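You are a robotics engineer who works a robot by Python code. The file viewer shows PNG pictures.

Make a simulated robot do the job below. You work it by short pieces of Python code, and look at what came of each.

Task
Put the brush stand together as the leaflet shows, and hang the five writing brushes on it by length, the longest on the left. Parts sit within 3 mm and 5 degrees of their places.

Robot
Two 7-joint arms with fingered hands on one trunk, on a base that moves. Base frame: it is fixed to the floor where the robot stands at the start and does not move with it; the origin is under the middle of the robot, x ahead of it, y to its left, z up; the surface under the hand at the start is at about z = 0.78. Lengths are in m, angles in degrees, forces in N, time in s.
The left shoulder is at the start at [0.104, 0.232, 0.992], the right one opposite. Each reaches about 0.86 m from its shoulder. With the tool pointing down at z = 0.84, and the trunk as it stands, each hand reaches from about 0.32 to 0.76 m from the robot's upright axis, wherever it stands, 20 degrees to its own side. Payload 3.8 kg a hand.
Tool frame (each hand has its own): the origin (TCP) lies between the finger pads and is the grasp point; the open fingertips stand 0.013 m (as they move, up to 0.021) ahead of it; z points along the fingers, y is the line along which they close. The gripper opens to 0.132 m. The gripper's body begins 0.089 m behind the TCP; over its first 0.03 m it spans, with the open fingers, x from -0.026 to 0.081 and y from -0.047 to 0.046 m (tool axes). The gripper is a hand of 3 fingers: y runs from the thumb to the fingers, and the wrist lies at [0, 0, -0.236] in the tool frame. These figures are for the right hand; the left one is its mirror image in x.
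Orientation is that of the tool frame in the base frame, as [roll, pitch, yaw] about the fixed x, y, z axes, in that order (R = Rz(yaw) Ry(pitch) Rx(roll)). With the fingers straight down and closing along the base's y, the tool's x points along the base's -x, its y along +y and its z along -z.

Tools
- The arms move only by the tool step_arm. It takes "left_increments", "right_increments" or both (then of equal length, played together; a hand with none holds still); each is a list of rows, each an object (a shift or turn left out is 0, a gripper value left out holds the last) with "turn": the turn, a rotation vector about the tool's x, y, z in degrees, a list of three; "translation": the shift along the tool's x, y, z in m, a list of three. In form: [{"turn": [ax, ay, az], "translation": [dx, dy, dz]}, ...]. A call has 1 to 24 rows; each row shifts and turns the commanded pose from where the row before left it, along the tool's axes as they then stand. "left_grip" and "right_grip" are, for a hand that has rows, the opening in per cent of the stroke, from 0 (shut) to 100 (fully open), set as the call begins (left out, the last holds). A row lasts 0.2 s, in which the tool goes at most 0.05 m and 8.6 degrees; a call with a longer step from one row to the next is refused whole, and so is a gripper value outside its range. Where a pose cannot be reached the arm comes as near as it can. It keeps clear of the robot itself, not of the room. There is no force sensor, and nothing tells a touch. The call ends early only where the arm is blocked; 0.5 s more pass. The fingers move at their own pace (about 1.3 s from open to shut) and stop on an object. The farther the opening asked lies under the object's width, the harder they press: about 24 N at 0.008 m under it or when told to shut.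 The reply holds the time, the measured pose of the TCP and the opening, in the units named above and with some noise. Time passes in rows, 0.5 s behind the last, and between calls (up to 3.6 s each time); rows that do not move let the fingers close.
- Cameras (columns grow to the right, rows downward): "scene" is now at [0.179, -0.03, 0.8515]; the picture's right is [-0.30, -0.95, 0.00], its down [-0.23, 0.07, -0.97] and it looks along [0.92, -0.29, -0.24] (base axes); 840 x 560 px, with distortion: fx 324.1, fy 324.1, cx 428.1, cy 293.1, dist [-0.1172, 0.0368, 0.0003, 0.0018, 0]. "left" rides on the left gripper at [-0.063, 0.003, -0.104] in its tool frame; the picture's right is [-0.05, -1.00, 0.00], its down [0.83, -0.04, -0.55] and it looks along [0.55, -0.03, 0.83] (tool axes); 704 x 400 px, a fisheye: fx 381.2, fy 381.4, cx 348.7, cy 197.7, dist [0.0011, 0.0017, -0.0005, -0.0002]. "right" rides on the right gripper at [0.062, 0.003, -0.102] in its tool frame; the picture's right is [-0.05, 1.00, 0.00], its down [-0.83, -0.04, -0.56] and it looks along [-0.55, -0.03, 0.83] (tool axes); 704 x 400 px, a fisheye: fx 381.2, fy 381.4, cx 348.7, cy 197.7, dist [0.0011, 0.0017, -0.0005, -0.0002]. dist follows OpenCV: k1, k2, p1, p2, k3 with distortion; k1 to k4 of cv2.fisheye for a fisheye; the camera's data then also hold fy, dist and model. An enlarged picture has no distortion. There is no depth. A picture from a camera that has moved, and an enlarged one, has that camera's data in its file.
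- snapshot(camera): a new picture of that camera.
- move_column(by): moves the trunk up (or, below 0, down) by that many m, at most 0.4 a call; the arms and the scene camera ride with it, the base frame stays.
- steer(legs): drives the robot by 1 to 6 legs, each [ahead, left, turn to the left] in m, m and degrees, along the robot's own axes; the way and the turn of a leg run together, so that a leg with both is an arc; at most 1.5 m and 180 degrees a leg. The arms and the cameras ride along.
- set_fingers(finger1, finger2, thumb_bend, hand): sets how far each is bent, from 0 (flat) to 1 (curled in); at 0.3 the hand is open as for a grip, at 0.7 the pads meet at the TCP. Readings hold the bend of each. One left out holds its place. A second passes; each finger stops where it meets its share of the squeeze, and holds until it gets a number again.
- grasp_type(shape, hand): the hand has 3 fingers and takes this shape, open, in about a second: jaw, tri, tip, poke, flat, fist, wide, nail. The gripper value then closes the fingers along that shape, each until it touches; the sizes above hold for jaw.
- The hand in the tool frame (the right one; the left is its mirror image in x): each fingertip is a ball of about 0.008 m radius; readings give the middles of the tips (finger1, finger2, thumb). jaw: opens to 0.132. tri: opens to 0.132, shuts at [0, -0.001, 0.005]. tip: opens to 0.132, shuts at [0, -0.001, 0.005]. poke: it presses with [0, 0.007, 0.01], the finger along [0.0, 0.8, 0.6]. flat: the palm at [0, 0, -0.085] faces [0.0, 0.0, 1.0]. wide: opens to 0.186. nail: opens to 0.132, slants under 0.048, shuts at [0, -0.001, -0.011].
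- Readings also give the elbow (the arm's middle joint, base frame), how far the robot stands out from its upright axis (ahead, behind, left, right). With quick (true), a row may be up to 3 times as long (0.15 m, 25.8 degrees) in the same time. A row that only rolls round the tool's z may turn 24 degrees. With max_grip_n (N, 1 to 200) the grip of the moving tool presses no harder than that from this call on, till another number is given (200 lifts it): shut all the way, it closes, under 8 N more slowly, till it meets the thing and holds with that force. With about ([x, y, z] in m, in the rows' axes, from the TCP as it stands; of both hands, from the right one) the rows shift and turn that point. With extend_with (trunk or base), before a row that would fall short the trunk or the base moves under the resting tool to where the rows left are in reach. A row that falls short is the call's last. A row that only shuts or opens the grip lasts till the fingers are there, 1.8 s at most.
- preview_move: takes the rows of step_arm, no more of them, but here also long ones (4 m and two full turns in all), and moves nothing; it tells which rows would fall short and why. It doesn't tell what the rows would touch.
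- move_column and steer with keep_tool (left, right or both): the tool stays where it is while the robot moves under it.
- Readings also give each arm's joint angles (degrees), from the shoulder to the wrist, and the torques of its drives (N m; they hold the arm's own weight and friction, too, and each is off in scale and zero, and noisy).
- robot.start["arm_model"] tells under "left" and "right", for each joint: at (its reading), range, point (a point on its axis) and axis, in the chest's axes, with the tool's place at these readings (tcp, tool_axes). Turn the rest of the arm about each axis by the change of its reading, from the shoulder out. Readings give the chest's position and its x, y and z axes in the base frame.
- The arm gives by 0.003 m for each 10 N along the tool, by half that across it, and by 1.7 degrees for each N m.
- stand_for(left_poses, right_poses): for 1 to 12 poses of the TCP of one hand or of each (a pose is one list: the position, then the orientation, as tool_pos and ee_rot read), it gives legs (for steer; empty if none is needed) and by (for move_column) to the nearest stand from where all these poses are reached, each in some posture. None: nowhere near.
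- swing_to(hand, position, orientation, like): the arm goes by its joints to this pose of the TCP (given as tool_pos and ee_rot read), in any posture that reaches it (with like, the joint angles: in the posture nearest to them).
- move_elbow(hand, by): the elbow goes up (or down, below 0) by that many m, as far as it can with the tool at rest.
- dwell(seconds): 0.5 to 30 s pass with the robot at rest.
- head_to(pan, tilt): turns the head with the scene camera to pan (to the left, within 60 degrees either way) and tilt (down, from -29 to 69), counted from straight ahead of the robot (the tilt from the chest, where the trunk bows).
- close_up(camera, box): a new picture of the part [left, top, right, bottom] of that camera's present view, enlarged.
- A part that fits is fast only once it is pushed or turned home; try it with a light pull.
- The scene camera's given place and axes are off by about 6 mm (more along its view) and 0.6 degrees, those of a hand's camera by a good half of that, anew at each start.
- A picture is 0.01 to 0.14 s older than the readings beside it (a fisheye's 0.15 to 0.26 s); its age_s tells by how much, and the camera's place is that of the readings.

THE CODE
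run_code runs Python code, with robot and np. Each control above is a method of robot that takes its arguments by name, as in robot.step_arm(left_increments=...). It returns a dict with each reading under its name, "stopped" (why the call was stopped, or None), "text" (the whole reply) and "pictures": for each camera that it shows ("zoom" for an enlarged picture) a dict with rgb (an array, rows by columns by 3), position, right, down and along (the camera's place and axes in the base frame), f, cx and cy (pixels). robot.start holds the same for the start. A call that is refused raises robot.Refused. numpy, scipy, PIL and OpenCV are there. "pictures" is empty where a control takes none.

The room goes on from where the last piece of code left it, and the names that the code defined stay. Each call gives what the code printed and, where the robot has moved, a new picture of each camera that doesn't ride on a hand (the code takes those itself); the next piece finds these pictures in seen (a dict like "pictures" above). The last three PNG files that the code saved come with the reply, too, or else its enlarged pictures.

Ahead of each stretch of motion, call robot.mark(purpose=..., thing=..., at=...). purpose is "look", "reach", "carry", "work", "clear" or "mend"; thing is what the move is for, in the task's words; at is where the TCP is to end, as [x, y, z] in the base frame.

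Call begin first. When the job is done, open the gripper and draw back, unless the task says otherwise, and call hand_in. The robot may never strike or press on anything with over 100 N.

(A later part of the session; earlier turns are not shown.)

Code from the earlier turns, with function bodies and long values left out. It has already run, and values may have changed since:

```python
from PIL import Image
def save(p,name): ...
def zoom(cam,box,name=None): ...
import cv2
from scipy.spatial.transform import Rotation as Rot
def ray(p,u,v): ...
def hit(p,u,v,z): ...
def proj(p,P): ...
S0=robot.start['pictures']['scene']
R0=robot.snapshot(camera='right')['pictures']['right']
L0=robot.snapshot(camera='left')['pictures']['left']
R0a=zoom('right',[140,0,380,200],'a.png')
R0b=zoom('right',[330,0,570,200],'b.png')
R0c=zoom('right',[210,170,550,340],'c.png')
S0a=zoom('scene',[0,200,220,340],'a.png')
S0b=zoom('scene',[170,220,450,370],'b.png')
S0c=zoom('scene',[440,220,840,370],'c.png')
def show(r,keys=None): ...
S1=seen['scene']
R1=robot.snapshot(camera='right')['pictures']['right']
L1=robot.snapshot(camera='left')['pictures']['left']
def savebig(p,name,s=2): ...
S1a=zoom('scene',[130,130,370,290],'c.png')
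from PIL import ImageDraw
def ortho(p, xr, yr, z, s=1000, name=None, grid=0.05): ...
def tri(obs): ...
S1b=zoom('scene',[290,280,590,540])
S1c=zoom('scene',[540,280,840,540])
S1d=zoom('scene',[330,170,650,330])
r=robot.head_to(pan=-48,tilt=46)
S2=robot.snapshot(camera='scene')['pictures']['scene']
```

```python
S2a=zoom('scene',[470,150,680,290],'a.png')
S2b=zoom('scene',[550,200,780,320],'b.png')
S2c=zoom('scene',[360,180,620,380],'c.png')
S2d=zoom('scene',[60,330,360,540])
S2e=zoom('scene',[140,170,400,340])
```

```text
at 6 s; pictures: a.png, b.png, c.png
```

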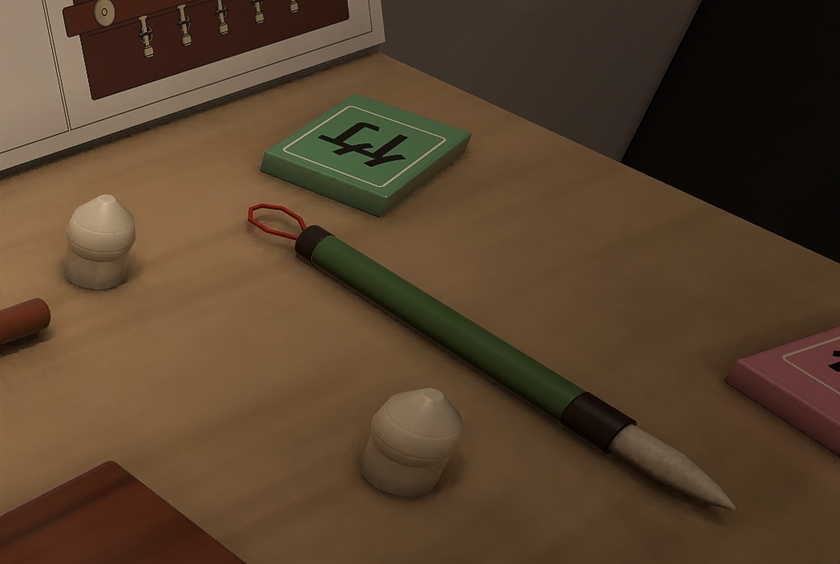

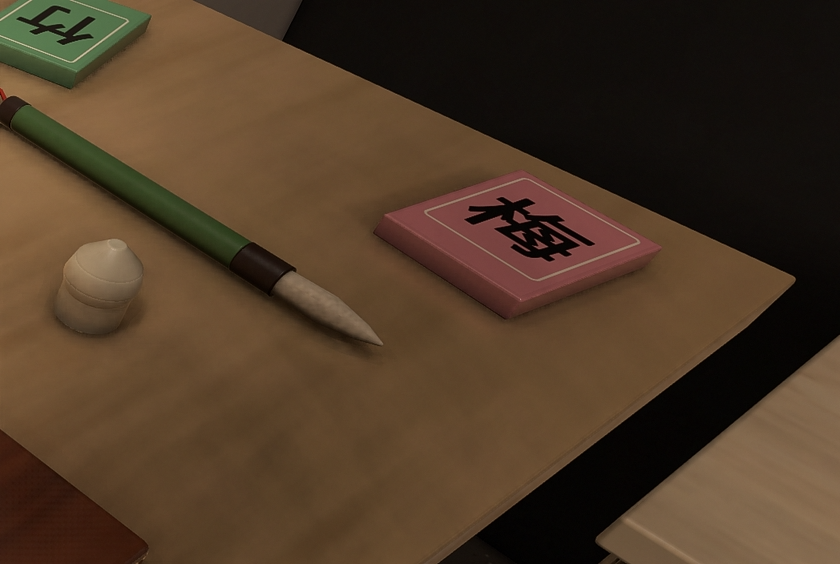

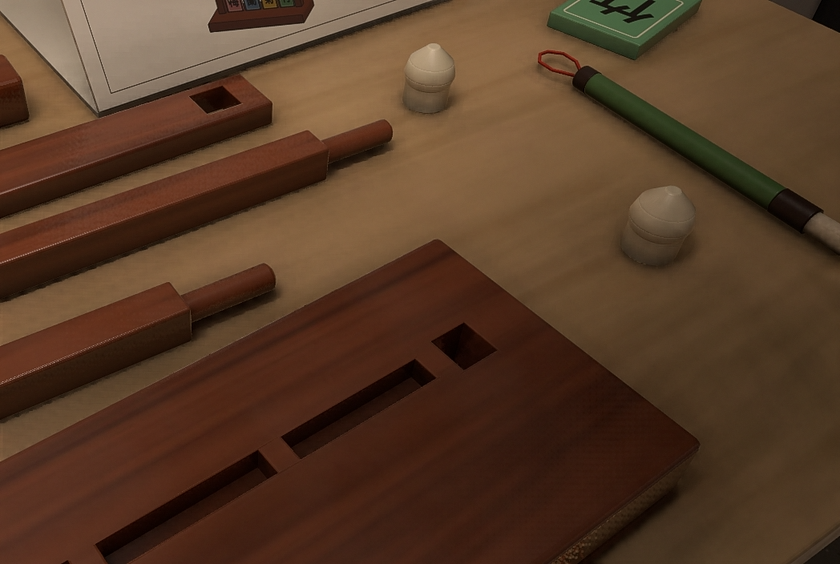

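```python
save(S2d,'a.png');save(S2e,'b.png');save(S1d,'c.png')
```

```text
at 6 s; pictures: a.png, b.png, c.png
```

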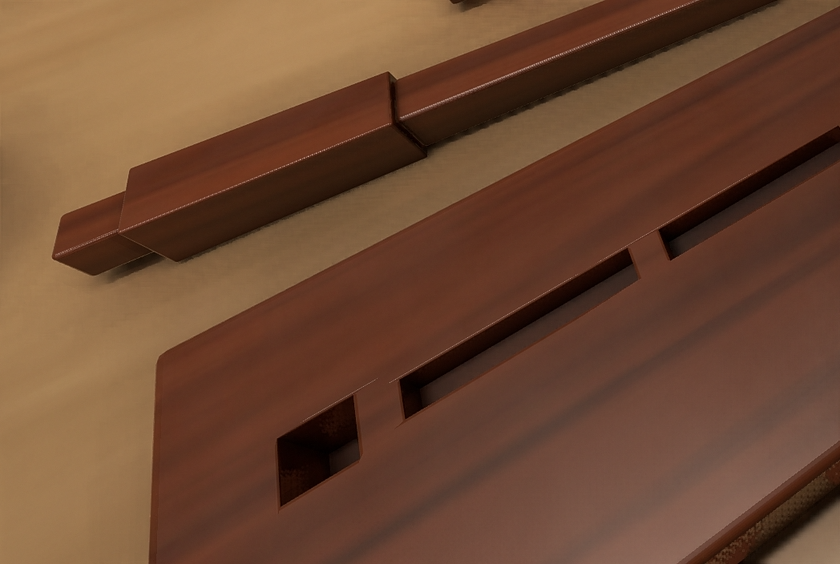

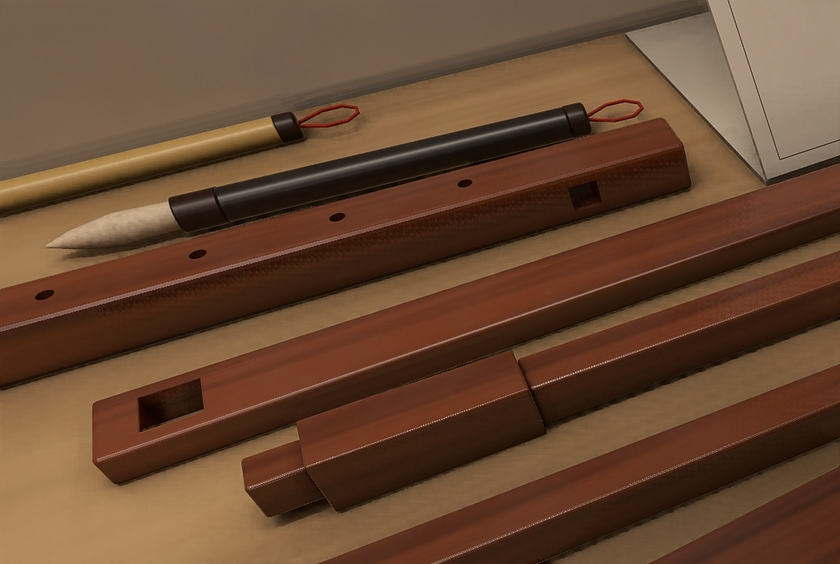

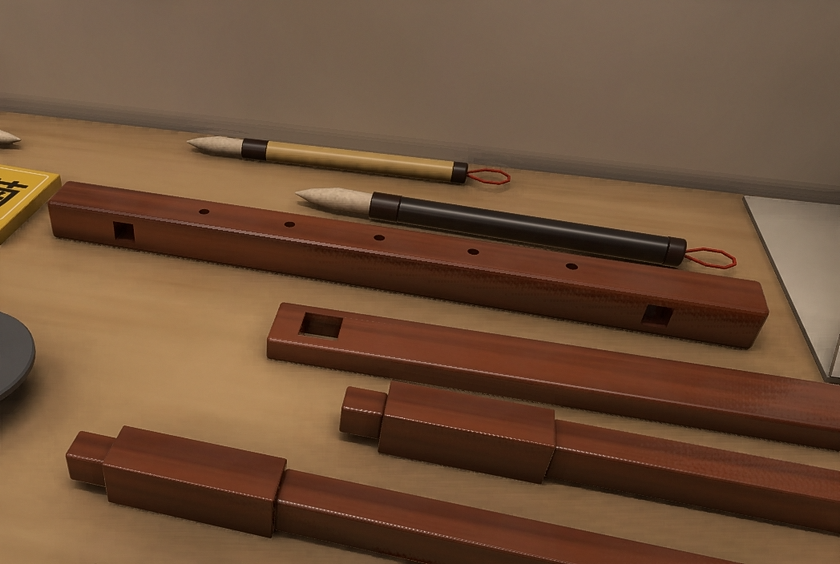

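```python
pts={
'LH--':[(R0b,323,249),(S2d,360,459)],
'LH-+':[(R0b,365,254),(S2d,280,508)],
'LH++':[(R0b,352,295),(S2d,276,439)],
'LH+-':[(R0b,314,291),(S2d,355,393)],
'RH--':[(R0a,158,124),(S2c,496,350)],
'RH-+':[(R0a,205,130),(S2c,464,370)],
'RH++':[(R0a,208,178),(S2c,432,341)],
'RH+-':[(R0a,164,172),(S2c,464,322)],
'beamh1':[(R0c,443,347),(S1d,204,211)],
'beamh2':[(R0c,381.5,336),(S1d,289.5,224)],
'beamh3':[(R0c,318.5,325),(S1d,379,237.5)],
'beamh4':[(R0c,254,313),(S1d,473,251.5)],
'beamh5':[(R0c,187,301),(S1d,572,266)],
'beamh5b':[(R0c,187,301),(S2e,464,183)],
'blacktip':[(R0c,368,382),(S1d,294,194)],
'yeltip':[(R0c,447,438),(S1d,187,144)],
'railh':[(R0b,149,646),(S2e,203,409)],
'railh2':[(R0b,183,650),(S2e,139,433)],
}
for k,o in pts.items(): print(k,*tri(o))
save(S1b,'a.png');save(S1c,'b.png')
```

```text
LH-- [0.3056 0.024  0.7963] [0.001 0.001]
LH-+ [0.309  0.0416 0.7957] [0.0018 0.0018]
LH++ [0.3254 0.0382 0.7963] [0.0017 0.0017]
LH+- [0.323  0.0214 0.7954] [0.0018 0.0018]
RH-- [ 0.2459 -0.2684  0.8043] [0.0003 0.0003]
RH-+ [ 0.2482 -0.2504  0.8068] [0.0009 0.0009]
RH++ [ 0.2646 -0.2551  0.8052] [0.0011 0.0011]
RH+- [ 0.262  -0.2719  0.8041] [0.0007 0.0007]
beamh1 [0.6184 0.0246 0.8023] [0.0022 0.0022]
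beamh2 [ 0.6049 -0.0247  0.8014] [0.0021 0.0021]
beamh3 [ 0.5916 -0.0742  0.8004] [0.002 0.002]
beamh4 [ 0.5767 -0.1238  0.8005] [0.0019 0.0019]
beamh5 [ 0.5625 -0.1739  0.8001] [0.0021 0.0021]
beamh5b [ 0.5598 -0.1759  0.801 ] [0.0008 0.0008]
blacktip [ 0.6761 -0.0314  0.7824] [0.0027 0.0027]
yeltip [0.7549 0.0434 0.781 ] [0.0022 0.0022]
railh [ 0.5127 -0.0476  0.788 ] [0.001 0.001]
railh2 [ 0.5169 -0.0281  0.7875] [0.0009 0.0009]
at 6 s; pictures: a.png, b.png
```

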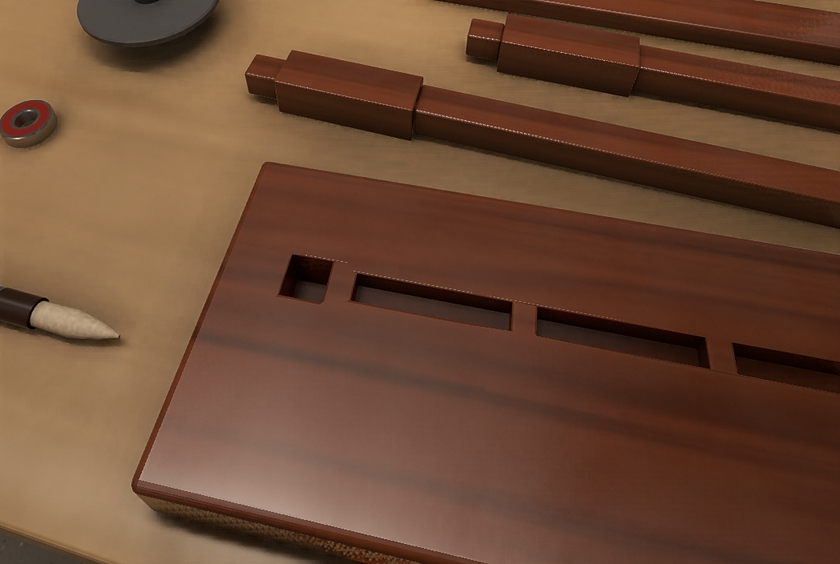

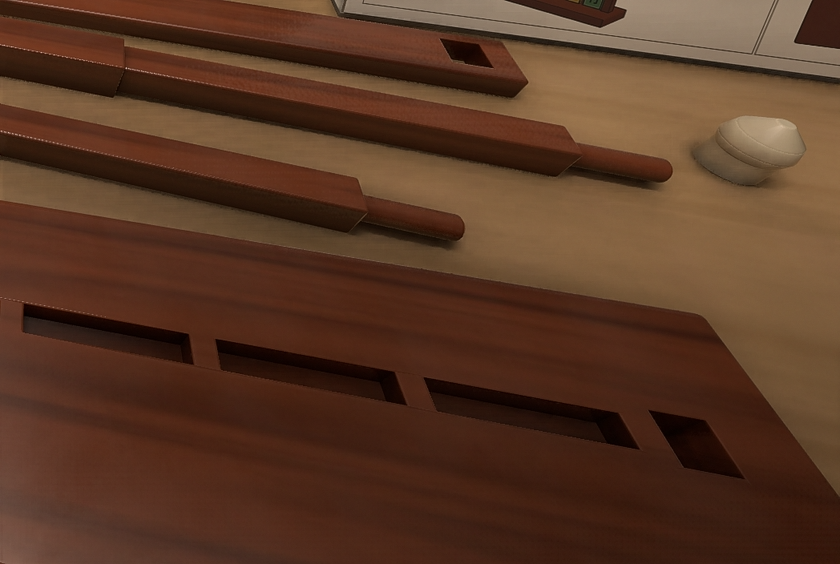

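```python
import time
L1a=zoom('left',[440,130,704,400],'a.png')
S2f=zoom('scene',[520,220,840,560],'b.png')
L1b=zoom('left',[330,100,560,330],'c.png')
```

```text
at 6 s; pictures: a.png, b.png, c.png
```

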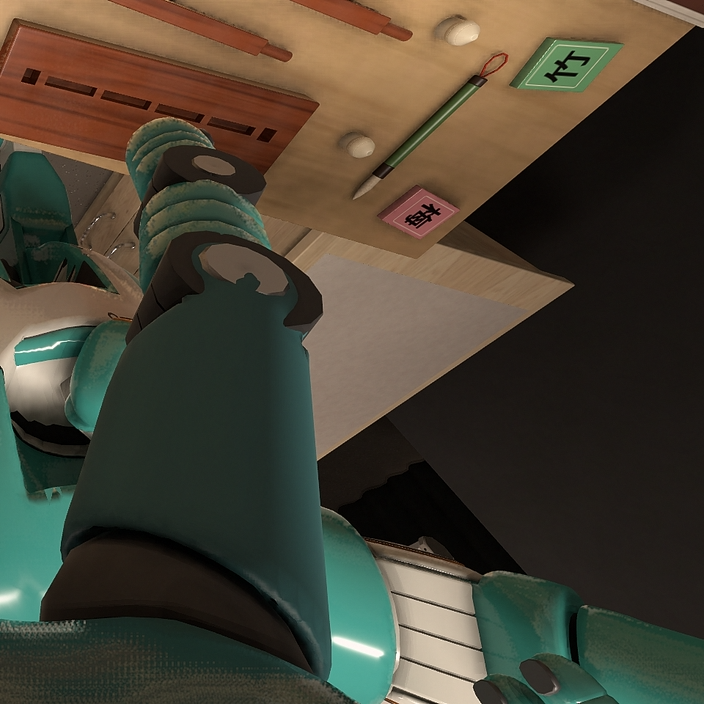

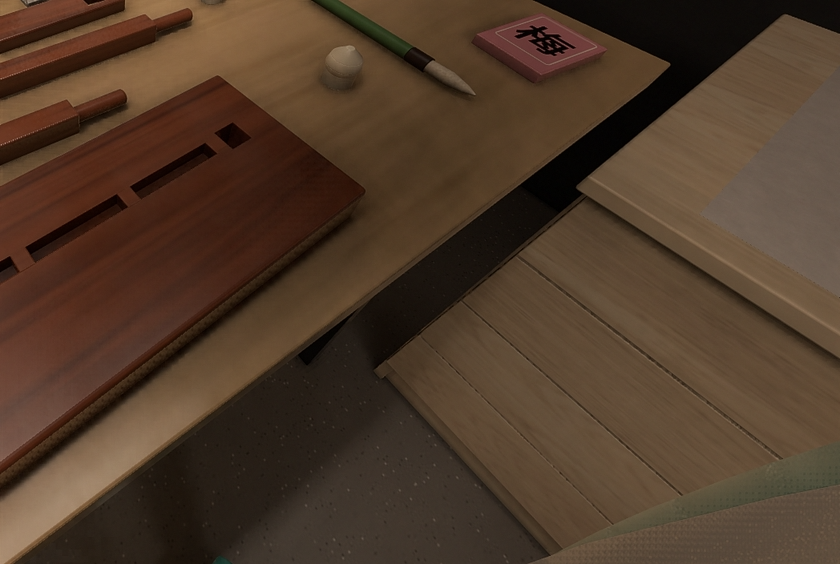

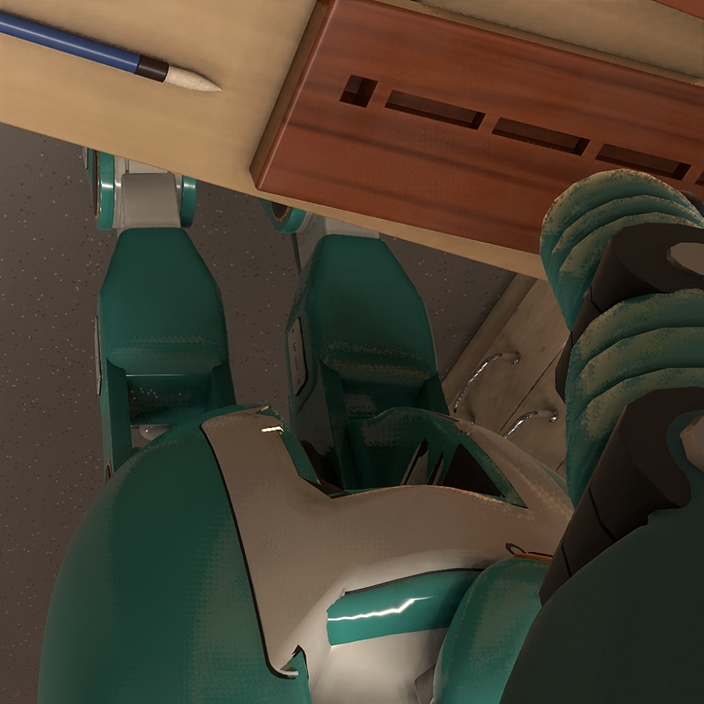

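```python
print('floor corner',hit(S2f,380,375,0.0),hit(S2f,548,553,0.0))
for z in (0.7,0.75,0.8,0.85): print(z,hit(S2f,578,187,z),hit(S2f,838,345,z),hit(S2f,783,15,z), hit(L1a,574,284,z))
print(tri([(S2f,783,15),(L1a,574,284)]))
print('table corner',tri([(S2f,669,63),(L1a,421,257)]))
AM=robot.start['arm_model']
def fk_chest(side,q):
    m=AM[side]; T=np.eye(4); pts=[]; axes=[]
    for i in range(7):
        a=np.array(m['axis'][i]); a=a/np.linalg.norm(a); p=np.array(m['point'][i])
        pts.append(T[:3,:3]@p+T[:3,3]); axes.append(T[:3,:3]@a)
        R=Rot.from_rotvec(a*np.radians(q[i]-m['at'][i])).as_matrix()
        Ti=np.eye(4); Ti[:3,:3]=R; Ti[:3,3]=p-R@p
        T=T@Ti
    tcp=T[:3,:3]@np.array(m['tcp'])+T[:3,3]; Rt=T[:3,:3]@np.array(m['tool_axes']).T
    return tcp,Rt,np.array(pts),np.array(axes)
def fk(side,q,cp,cR):
    tcp,Rt,pts,axes=fk_chest(side,q)
    return cR@tcp+cp,cR@Rt,pts@cR.T+cp,axes@cR.T
def chest(r): return np.array(r['chest position']),np.array(r['chest axes']).T
def Rm(e): return Rot.from_euler('xyz',e,degrees=True).as_matrix()
def Em(R): return Rot.from_matrix(R).as_euler('xyz',degrees=True)
st=robot.snapshot(camera='scene')
print(st.keys())
for s in('left','right'):
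    t,R,p,a=fk(s,r[s+'_joint angles'],*chest(r)); print(t,r[s+'_tool_pos'],Em(R),r[s+'_elbow']);print(p)
    t,R,p,a=fk_chest(s,[0]*7); print('zero',t,'\n',R,'\n',p,'\n',a)
```

```text
floor corner [ 0.002  -0.6503  0.    ] [-0.2977 -0.5785  0.    ]
0.7 [ 0.0571 -0.5066  0.7   ] [-0.0918 -0.4751  0.7   ] [-0.062  -0.9718  0.7   ] [-0.0577 -1.018   0.7   ]
0.75 [ 0.0737 -0.4391  0.75  ] [-0.0527 -0.4124  0.75  ] [-0.0273 -0.834   0.75  ] [-0.0127 -0.9221  0.75  ]
0.8 [ 0.0904 -0.3717  0.8   ] [-0.0135 -0.3497  0.8   ] [ 0.0073 -0.6962  0.8   ] [ 0.0322 -0.8262  0.8   ]
0.85 [ 0.107  -0.3042  0.85  ] [ 0.0256 -0.287   0.85  ] [ 0.042  -0.5583  0.85  ] [ 0.0772 -0.7303  0.85  ]
(array([-0.0955, -1.1007,  0.655 ]), array([0.0021, 0.0021]))
table corner (array([ 0.0574, -0.5954,  0.7805]), array([0.0012, 0.0012]))
dict_keys(['stopped', 'text', 'taken', 'pictures'])
[0.4638 0.222  1.2447] [0.4631, 0.2238, 1.2445] [-179.8091   -0.0737  179.9797] [0.2677, 0.4029, 1.3455]
[[0.0089 0.173  1.1747]
 [0.0312 0.2332 1.2   ]
 [0.0977 0.2908 1.2402]
 [0.2671 0.4015 1.3443]
 [0.3419 0.3592 1.395 ]
 [0.4642 0.2228 1.4811]
 [0.464  0.2226 1.4261]]
zero [ 0.02    0.2429 -0.8564] 
 [[-0.      1.      0.0001]
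 [ 1.      0.0001 -0.    ]
 [-0.      0.0001 -1.    ]] 
 [[ 0.02    0.1739  0.    ]
 [ 0.02    0.2429 -0.    ]
 [ 0.02    0.2429 -0.0968]
 [ 0.0496  0.2429 -0.3224]
 [ 0.0199  0.2429 -0.4176]
 [ 0.02    0.2429 -0.62  ]
 [ 0.02    0.2429 -0.6751]] 
 [[ 0.     -0.9553 -0.2955]
 [ 1.     -0.     -0.    ]
 [-0.     -0.0001  1.    ]
 [ 0.0001 -1.      0.    ]
 [-0.0001  0.      1.    ]
 [ 0.0001 -1.      0.    ]
 [-0.0001  0.      1.    ]]
[ 0.2902 -0.0951  1.3036] [0.2891, -0.0939, 1.3036] [-179.9657    0.0394  179.8881] [0.2614, -0.3531, 1.396]
[[ 0.0089 -0.1748  1.1747]
 [ 0.0295 -0.234   1.2035]
 [ 0.0975 -0.2778  1.2564]
 [ 0.2604 -0.3551  1.3954]
 [ 0.2843 -0.2782  1.4542]
 [ 0.2901 -0.095   1.5399]
 [ 0.2901 -0.095   1.485 ]]
zero [ 0.0201 -0.2428 -0.8562] 
 [[-0.0001  1.      0.0002]
 [ 1.      0.0001  0.0001]
 [ 0.0001  0.0002 -1.    ]] 
 [[ 0.02   -0.1739  0.    ]
 [ 0.02   -0.2429  0.    ]
 [ 0.02   -0.2429 -0.0967]
 [ 0.0496 -0.2429 -0.3223]
 [ 0.02   -0.2429 -0.4176]
 [ 0.02   -0.2429 -0.6199]
 [ 0.0201 -0.243  -0.6749]] 
 [[ 0.     -0.9553  0.2955]
 [-1.      0.     -0.    ]
 [ 0.      0.0001 -1.    ]
 [ 0.     -1.     -0.0001]
 [ 0.0001  0.0001 -1.    ]
 [ 0.0001 -1.     -0.0002]
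 [ 0.0002  0.0001 -1.    ]]
at 6 s; pictures: none, as the robot has not moved
```

```python
from scipy.optimize import least_squares
from scipy.spatial.transform import Slerp
def unit(v): v=np.array(v,float); return v/np.linalg.norm(v)
def Rz(a): return Rot.from_euler('z',a,degrees=True).as_matrix()
def Rax(ax,a): return Rot.from_rotvec(unit(ax)*np.radians(a)).as_matrix()
def frame(x=None,y=None,z=None):
    z=unit(z)
    if x is not None:
        x=np.array(x,float); x=unit(x-z*(x@z)); y=np.cross(z,x)
    else:
        y=np.array(y,float); y=unit(y-z*(y@z)); x=np.cross(y,z)
    return np.stack([x,y,z],1)
def chest_at(x,y,h,col):
    f=col/0.2; bow=33.95+(9.07-33.95)*f
    cp=np.array([0.0568+(-0.0107-0.0568)*f,0,0.979+0.1988*f])
    return Rz(h)@cp+np.array([x,y,0]),Rz(h)@Rot.from_euler('y',bow,degrees=True).as_matrix()
LIM=np.array(AM['left']['range'])
def ik(side,P,R,cp,cR,q0,it=60,elbow=None):
    q=np.array(q0,float).copy()
    for k in range(it):
        t,Rt,pts,ax=fk(side,q,cp,cR)
        e=np.r_[P-t,0.3*Rot.from_matrix(R@Rt.T).as_rotvec()]
        if np.linalg.norm(e)<2e-4: break
        J=np.vstack([np.cross(ax,t-pts).T,0.3*ax.T])
        W=np.ones(7)
        for _ in range(3):
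            Jw=J*W; dq=W*(Jw.T@np.linalg.solve(Jw@Jw.T+1e-4*np.eye(6),e))
            dq=np.degrees(dq); m=np.abs(dq).max()
            if m>15: dq*=15/m
            bad=((q+dq<LIM[:,0])&(dq<0))|((q+dq>LIM[:,1])&(dq>0))
            if not (bad&(W>0.5)).any(): break
            W[bad]=0.01
        q=np.clip(q+dq,LIM[:,0],LIM[:,1])
    return q,np.linalg.norm(e),pts
rng=np.random.default_rng(0)
def ik_all(side,P,R,cp,cR,n=25):
    out=[]
    for i in range(n):
        q0=rng.uniform([-20,0,-90,30,-150,-100,-150],[130,80,60,120,150,100,150])
        q,e,pts=ik(side,np.array(P),R,cp,cR,q0)
        if e<1e-3:
            mar=np.minimum(q-LIM[:,0],LIM[:,1]-q).min(); out.append((mar,q,pts))
    out.sort(key=lambda a:-a[0]); return out
C=np.array([0.285,-0.115,0.0]); HD=-11.5
nn=Rz(HD)[:,0]; uu=Rz(HD)[:,1]; zz=np.array([0,0,1.])
def W(n,u,z): return C+n*nn+u*uu+z*zz
def NU(P): d=np.array(P)-C; return np.array([d@nn,d@uu,P[2]])
def camup(side,up,z): return frame(x=(np.array(up) if side=='right' else -np.array(up)),z=z)
for d,col in((0.5,0.1),(0.5,0.05),(0.55,0.05),(0.47,0.12)):
    b=W(-d,0,0); cp,cR=chest_at(b[0],b[1],HD,col); print('---',d,col)
    for side,P,R in(('right',W(0.155,-0.06,0.81),camup('right',-uu,-zz)),('right',W(0,-0.15,0.91),camup('right',zz,nn)),('left',W(0.10,0.075,0.81),camup('left',-uu,-zz)),('left',W(0,0.15,0.91),camup('left',zz,nn))):
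        o=ik_all(side,P,R,cp,cR,14)
        print(side,len(o))
        for m,q,pts in o[:3]: print('   ',round(m),q.round(),NU(pts[3]).round(2))
```

```text
--- 0.5 0.1
right 12
    29 [ 115.   21. -104.   31.  -62.   78.   31.] [-0.11 -0.19  1.09]
    27 [106.  20. -70.  31. -95.  88.  33.] [-0.11 -0.2   1.06]
    27 [106.  20. -70.  31. -95.  88.  33.] [-0.11 -0.2   1.06]
right 12
    8 [ 11.  -9. -13. 136. -24. -37.  97.] [-0.49 -0.18  0.75]
    8 [ 13.  -4. -16. 136. -29. -40. 106.] [-0.48 -0.21  0.75]
    7 [ 14.  -0. -17. 137. 148.  42. -69.] [-0.47 -0.23  0.75]
left 7
    31 [105.  36. -78.  65.  91. -84.  51.] [-0.11  0.28  1.07]
    22 [ 98.  34. -63.  64.  79. -93.  50.] [-0.11  0.28  1.04]
    17 [ 94.  31. -53.  64.  71. -98.  48.] [-0.12  0.28  1.01]
left 11
    7 [ 13.  -2. -16. 137. -30. -41. 108.] [-0.48  0.22  0.75]
    7 [ 14.   0. -17. 137. -32. -42. 112.] [-0.47  0.23  0.75]
    7 [ 22.  22. -28. 137. 138.  57. -43.] [-0.42  0.34  0.76]
--- 0.5 0.05
right 6
    35 [ 130.   29. -112.   46.  -56.   77.   36.] [-0.1  -0.21  1.1 ]
    22 [115.  29. -70.  46. -94.  93.  41.] [-0.09 -0.23  1.03]
    19 [ 112.   28.  -62.   46. -101.   96.   40.] [-0.09 -0.23  1.02]
right 0
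left 11
    18 [107.  39. -62.  72.  83. -97.  54.] [-0.1   0.3   1.01]
    10 [ 101.   35.  -49.   71.   72. -105.   53.] [-0.1   0.29  0.98]
    7 [  99.   33.  -44.   71. -112.  108. -129.] [-0.1   0.28  0.96]
left 0
--- 0.55 0.05
right 0
right 9
    7 [ 31. -10.  -6. 137. -20. -49.  91.] [-0.45 -0.16  0.7 ]
    7 [ 31.  -7.  -8. 137. -22. -50.  96.] [-0.45 -0.18  0.7 ]
    7 [ 33.   3. -12. 137. -26. -55. 108.] [-0.43 -0.23  0.7 ]
left 10
    33 [ 123.   34.  -94.   51.  -72.   82. -139.] [-0.14  0.25  1.08]
    32 [ 123.   35.  -93.   51.  -73.   83. -139.] [-0.14  0.25  1.08]
    27 [ 133.   31. -120.   51.  -48.   72. -145.] [-0.15  0.22  1.12]
left 8
    7 [ 34.   6. -14. 137. 153.  56. -68.] [-0.42  0.25  0.7 ]
    7 [ 35.  12. -16. 137. -29. -59. 118.] [-0.41  0.28  0.7 ]
    6 [ 41.  28. -25. 138. 148.  69. -45.] [-0.37  0.35  0.73]
--- 0.47 0.12
right 11
    35 [105.  27. -86.  46. -83.  80.  41.] [-0.08 -0.23  1.09]
    33 [104.  27. -82.  46. -86.  82.  42.] [-0.09 -0.23  1.09]
    33 [ 107.   27.  -89.   46.  100.  -79. -139.] [-0.08 -0.23  1.1 ]
right 10
    7 [  2.  -7. -17. 137. -28. -32. 102.] [-0.5  -0.19  0.78]
    7 [  7.   7. -23. 137. -42. -42. 125.] [-0.47 -0.27  0.77]
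    7 [  8.   9. -24. 137. -42. -43. 127.] [-0.47 -0.28  0.77]
left 9
    33 [101.  38. -80.  72.  90. -82.  55.] [-0.09  0.3   1.09]
    33 [ 100.   38.  -79.   72.  -90.   82. -125.] [-0.09  0.3   1.09]
    23 [  92.   35.  -63.   72. -102.   92. -126.] [-0.1   0.3   1.04]
left 13
    7 [  0. -14. -15. 137. -20. -29.  90.] [-0.51  0.16  0.79]
    7 [  3.  -5. -18. 137. -31. -34. 107.] [-0.5   0.21  0.78]
    6 [ 21.  32. -39. 138. 131.  64. -29.] [-0.38  0.39  0.81]
at 6 s; pictures: none, as the robot has not moved
```

```python
for d,u0,col in((0.45,0.0,0.1),(0.45,0.0,0.14),(0.42,0.0,0.14),(0.45,-0.05,0.12)):
    b=W(-d,u0,0); cp,cR=chest_at(b[0],b[1],HD,col); print('---',d,u0,col)
    for side,P,R in(('left',W(0.10,0.075,0.81),camup('left',-uu,-zz)),('left',W(0,-0.15,0.91),camup('left',zz,-uu)),('left',W(0.155,-0.05,0.81),camup('left',-uu,-zz)),('left',W(0,0.15,0.91),camup('left',zz,-uu))):
        o=ik_all(side,P,R,cp,cR,14)
        print(side,len(o))
        for m,q,pts in o[:2]: print('   ',round(m),q.round(),NU(pts[3]).round(2))
# roll
print(hit(S1a,285,440,0.78), hit(S1,203,253,0.78))
for z in(0.95,0.97,0.99): print(z,hit(S1,138,127,z))
print(tri([(S1,138,127),(R0,659,288)]))
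```

```text
--- 0.45 0.0 0.1
left 6
    17 [ 91.  38. -57.  81.  75. -98.  59.] [-0.08  0.32  1.01]
    12 [  87.   35.  -49.   81. -111.  103. -122.] [-0.08  0.31  0.99]
left 12
    45 [ 56.  25. -36.  99. 106. -39.  31.] [-0.18  0.31  0.84]
    45 [ 62.  32. -46.  99. 119. -30.  24.] [-0.16  0.34  0.87]
left 14
    25 [ 107.   11.  -64.   36. -103.   90. -134.] [-0.07  0.14  1.05]
    22 [105.  10. -57.  36.  70. -93.  45.] [-0.07  0.14  1.04]
left 13
    36 [ 34.  42.   1.  98. 128. -76.  19.] [-0.29  0.44  0.84]
    35 [ 34.  43.   0.  98. 129. -76.  18.] [-0.29  0.44  0.84]
--- 0.45 0.0 0.14
left 13
    45 [ 105.   38.  -95.   75.  -80.   70. -123.] [-0.08  0.3   1.14]
    24 [  86.   34.  -63.   75. -105.   91. -124.] [-0.09  0.31  1.05]
left 13
    46 [  92.   39. -101.   91.   55.   34.  112.] [-0.09  0.32  1.07]
    46 [ 52.  24. -41.  91. 118. -38.  16.] [-0.19  0.31  0.88]
left 0
left 14
    30 [ 31.  33.   4.  90. 120. -85.  16.] [-0.29  0.4   0.85]
    29 [ 31.  31.   5.  90. 119. -86.  16.] [-0.29  0.39  0.85]
--- 0.42 0.0 0.14
left 6
    35 [ 116.   39. -112.   84.  -70.   58. -120.] [-0.05  0.29  1.19]
    24 [  85.   38.  -64.   84. -104.   91. -118.] [-0.06  0.32  1.05]
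left 13
    46 [ 83.  41. -90.  98.  44.  24. 114.] [-0.08  0.35  1.03]
    42 [ 76.  41. -80.  98.  24.  20. 130.] [-0.09  0.36  1.  ]
left 11
    36 [108.  13. -95.  43. 106. -75.  50.] [-0.05  0.15  1.12]
    35 [ 109.   12.  -98.   42.  -71.   74. -130.] [-0.05  0.15  1.12]
left 14
    32 [ 26.  33.   5.  97. 120. -83.  17.] [-0.29  0.41  0.85]
    29 [  91.   76. -118.   98.   33.   65.  122.] [-0.16  0.49  1.14]
--- 0.45 -0.05 0.12
left 8
    42 [106.  48. -92.  83.  98. -73.  56.] [-0.08  0.3   1.13]
    33 [ 98.  47. -78.  83.  89. -82.  56.] [-0.09  0.3   1.09]
left 14
    46 [ 49.  28. -33.  98. 113. -44.  23.] [-0.21  0.29  0.85]
    43 [ 52.  33. -38.  99. 121. -39.  19.] [-0.2   0.31  0.87]
left 13
    38 [ 112.   20.  -98.   45.  -71.   75. -134.] [-0.07  0.14  1.11]
    37 [109.  20. -90.  45. 102. -78.  47.] [-0.07  0.14  1.1 ]
left 14
    24 [ 62.  81. -70.  91.   9.  67. 148.] [-0.24  0.47  1.06]
    19 [ 54.  79. -58.  90.   3.  67. 153.] [-0.25  0.48  1.04]
[0.5669 0.3269 0.78  ] [0.5715 0.3308 0.78  ]
0.95 [0.5917 0.3471 0.95  ]
0.97 [0.5004 0.2669 0.97  ]
0.99 [0.4092 0.1868 0.99  ]
(array([0.5652, 0.3192, 0.9545]), array([0.0038, 0.0038]))
at 6 s; pictures: none, as the robot has not moved
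```

```python
ST=dict(r)
def upd(r):
    global ST
    if 'clock' in r: ST={k:v for k,v in r.items() if k!='pictures'}
    if r.get('stopped'): print('STOPPED:',r['stopped'])
    return r
def pose(side): return np.array(ST[side+'_tool_pos']),Rm(ST[side+'_ee_rot'])
def leg_to(P,h):
    x,y,h0=ST['robot x, y, heading']; d=Rz(-h0)@np.array([P[0]-x,P[1]-y,0]); th=np.radians(h-h0)
    if abs(th)>1e-4:
        M=np.array([[np.sin(th),-(1-np.cos(th))],[1-np.cos(th),np.sin(th)]])/th; a,l=np.linalg.solve(M,d[:2])
    else: a,l=d[:2]
    return [float(a),float(l),float(h-h0)]
def drive(n,u,h=None,**k):
    h=HD if h is None else h
    r=upd(robot.steer(legs=[leg_to(W(n,u,0),h)],**k))
    x,y,hh=ST['robot x, y, heading']; print('base',NU([x,y,0])[:2],hh); return r
def col(): return -0.275-ST['trunk travel left (down, up)'][0]
def column(c,**k): return upd(robot.move_column(by=float(c-col()),**k))
def snap(cam):
    p=robot.snapshot(camera=cam)['pictures'][cam]; p['cam']=cam; return p
robot.mark(purpose='reach',thing='post',at=list(W(0.10,0.075,0.80)))
drive(-0.44,-0.02); column(0.12); upd(robot.head_to(pan=0,tilt=25))
show(ST)
```

```text
base [-0.4433 -0.0219] -11.6
stopped None
clock 11.0
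left_tool_pos [0.3464, 0.0785, 1.165]
left_ee_rot [-179.8, -0.1, 168.5]
left_gripper_width 0.1319
left_shape jaw
left_bend [0.3, 0.3, 0.3]
left_fingertips [[-0.0119, 0.0738, 0.0045], [0.0123, 0.0737, 0.0051], [0.0002, -0.0751, 0.0037]]
left_joint angles [137.7, 72.9, -71.2, 89.8, -61.8, 115.4, -34.5]
left_joint torques [12.04, 0.59, 5.08, -1.98, -0.01, -0.03, 0.0]
left_elbow [0.2177, 0.3093, 1.2625]
right_tool_pos [0.1113, -0.197, 1.2233]
right_ee_rot [179.9, 0.2, 168.2]
right_gripper_width 0.1319
right_shape jaw
right_bend [0.3, 0.3, 0.3]
right_fingertips [[0.0118, 0.0743, 0.0053], [-0.0119, 0.0748, 0.005], [-0.0007, -0.0746, 0.0044]]
right_joint angles [147.9, 59.2, -55.3, 104.4, 139.4, -115.2, 7.3]
right_joint torques [9.43, 1.32, 4.1, -3.08, -0.06, 0.0, -0.07]
right_elbow [0.069, -0.4566, 1.3137]
trunk travel left (down, up) [-0.395, 0.087]
robot x, y, heading [-0.154, -0.0481, -11.6]
stands out [0.551, 0.28, 0.494, 0.424]
chest position [-0.1184, -0.0532, 1.0948]
chest axes [[0.8904, -0.1852, -0.4158], [0.2036, 0.9791, 0.0], [0.4071, -0.0847, 0.9094]]
head pan, tilt [0.0, 25.0]
at 11 s; pictures: scene
```

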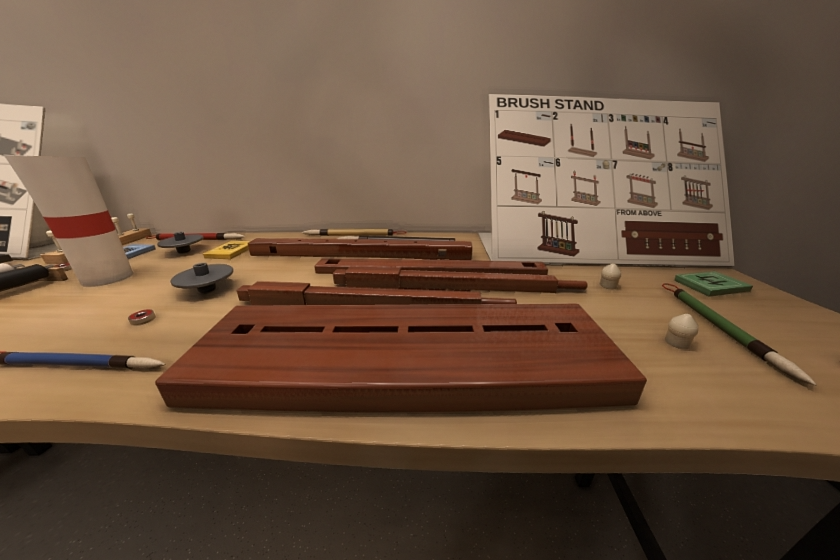

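```python
for p in (S0,S0a,S0b,S0c,S1,S1a,S1b,S1c,S1d,S2,S2a,S2b,S2c,S2d,S2e,S2f): p['cam']='scene'
for p in (R0,R0a,R0b,R0c,R1): p['cam']='right'
for p in (L0,L1,L1a,L1b): p['cam']='left'
CAL={c:np.zeros(6) for c in('scene','left','right')}
def cor(p,cal=None):
    c=(cal or CAL)[p['cam']]; Rc=np.stack([p['right'],p['down'],p['along']],1)
    U,_,Vt=np.linalg.svd(Rc); Rc=U@Vt
    R2=Rc@Rot.from_rotvec(c[:3]).as_matrix()
    q=dict(p); q['position']=p['position']+Rc@c[3:]; q['right'],q['down'],q['along']=R2[:,0],R2[:,1],R2[:,2]
    return q
def zoom(cam,box,name=None):
    p=robot.close_up(camera=cam,box=[float(b) for b in box])['pictures']['zoom']; p['cam']=cam
    if name: save(p,name)
    return p
def look(cam,P,size,name=None,base=None):
    b=base or snap(cam); H,Wd=b['rgb'].shape[:2]; q=cor(b); P=np.array(P,float)
    d=P-q['position']; e1=unit(np.cross(q['down'],d)); e2=unit(np.cross(d,e1))
    asp=560/840 if cam=='scene' else 1.0
    uv=proj(q,[P+e1*size/2,P-e1*size/2,P+e2*size/2*asp,P-e2*size/2*asp])
    box=[max(0,uv[:,0].min()),max(0,uv[:,1].min()),min(Wd,uv[:,0].max()),min(H,uv[:,1].max())]
    return zoom(cam,np.round(box),name)
S3a=look('scene',W(0.02,0.11,0.80),0.19,'a.png')
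S3b=look('scene',W(0.02,-0.11,0.80),0.19,'b.png')
L3=snap('left');R3=snap('right')
Image.fromarray(np.vstack([L3['rgb'],R3['rgb']]).astype(np.uint8)).save('c.png')
```

```text
at 11 s; pictures: a.png, b.png, c.png
```

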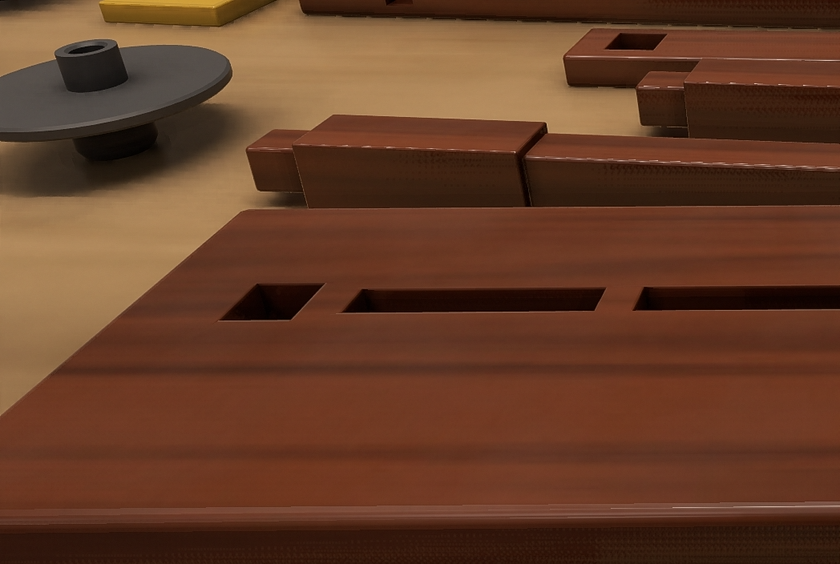

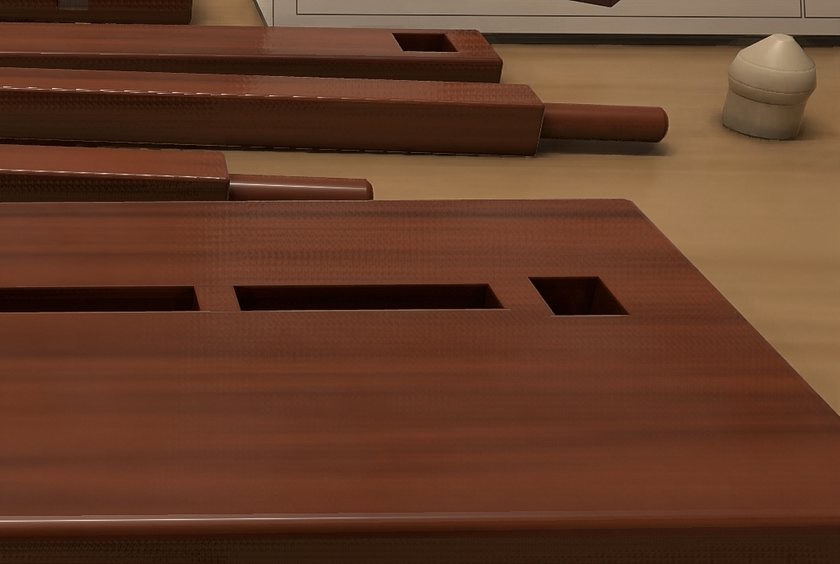

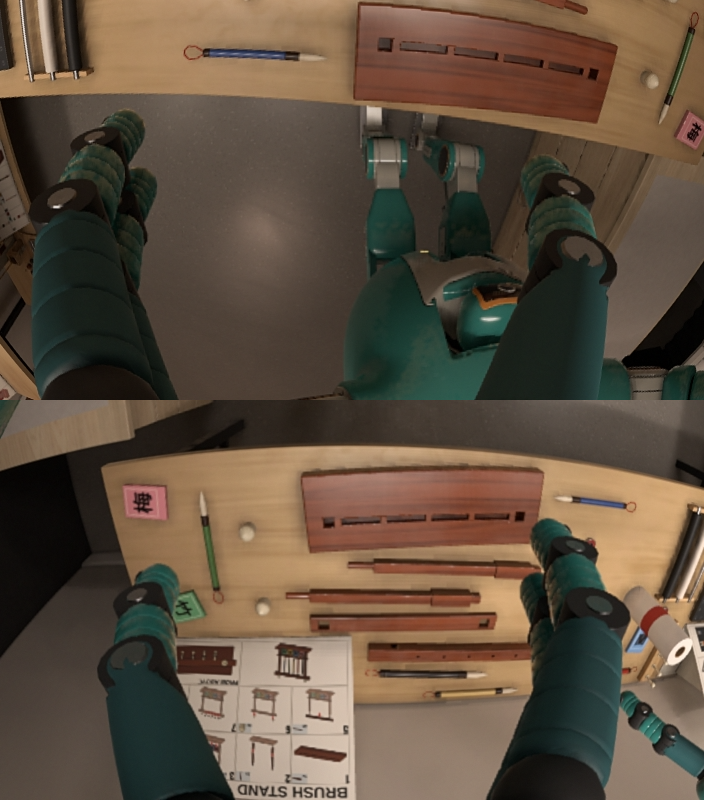

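```python
L3a=look('left',W(0.0,0.11,0.80),0.17,'a.png')
L3b=look('left',W(0.0,-0.11,0.80),0.17,'b.png')
R3a=look('right',W(0.05,0.11,0.80),0.2,'c.png')
```

```text
at 11 s; pictures: a.png, b.png, c.png
```

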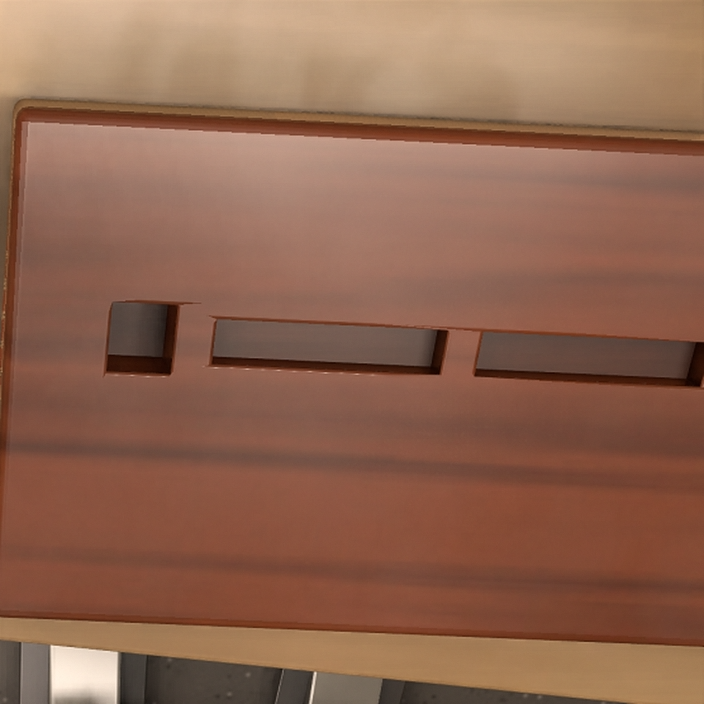

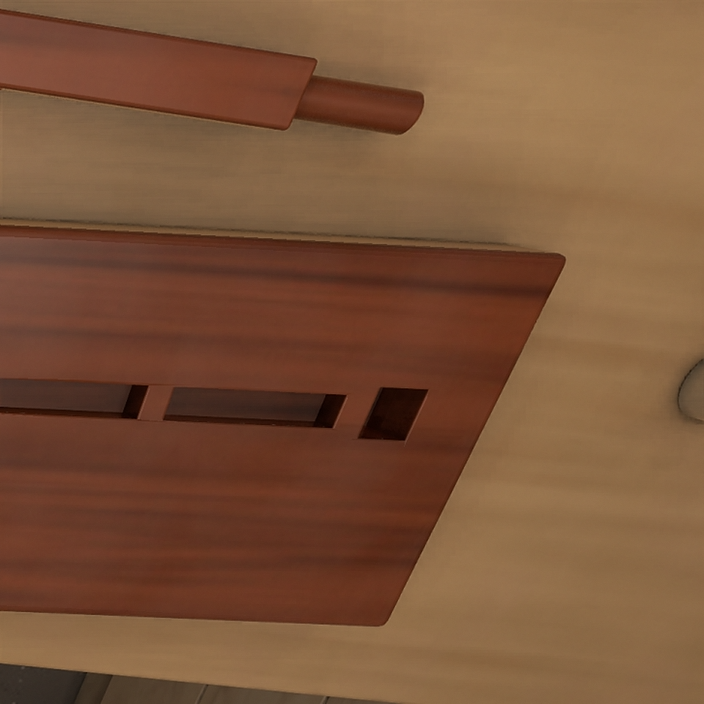

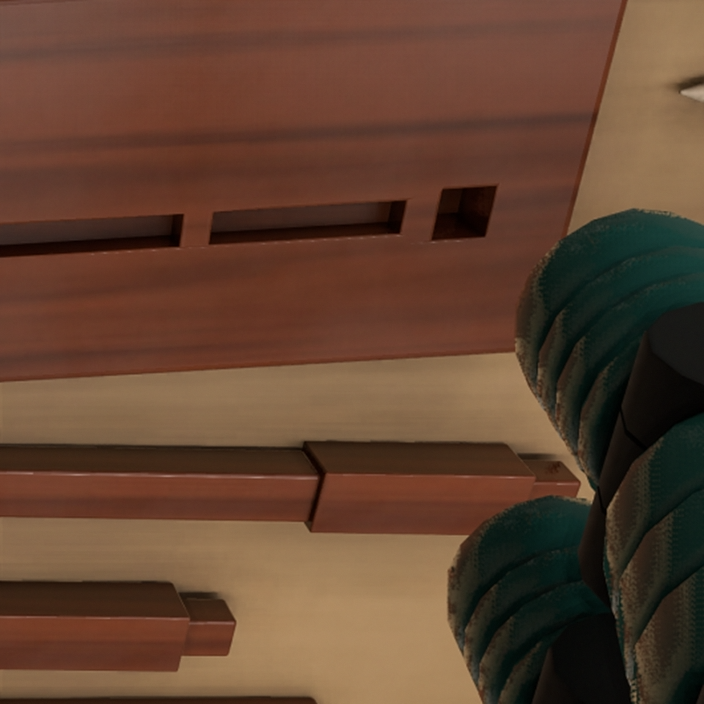

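```python
R3b=look('right',W(0.08,-0.18,0.80),0.27,'a.png')
R3c=look('right',W(0.28,0.05,0.80),0.36,'b.png')
R3d=look('right',W(0.03,-0.37,0.79),0.3,'c.png')
```

```text
at 11 s; pictures: a.png, b.png, c.png
```

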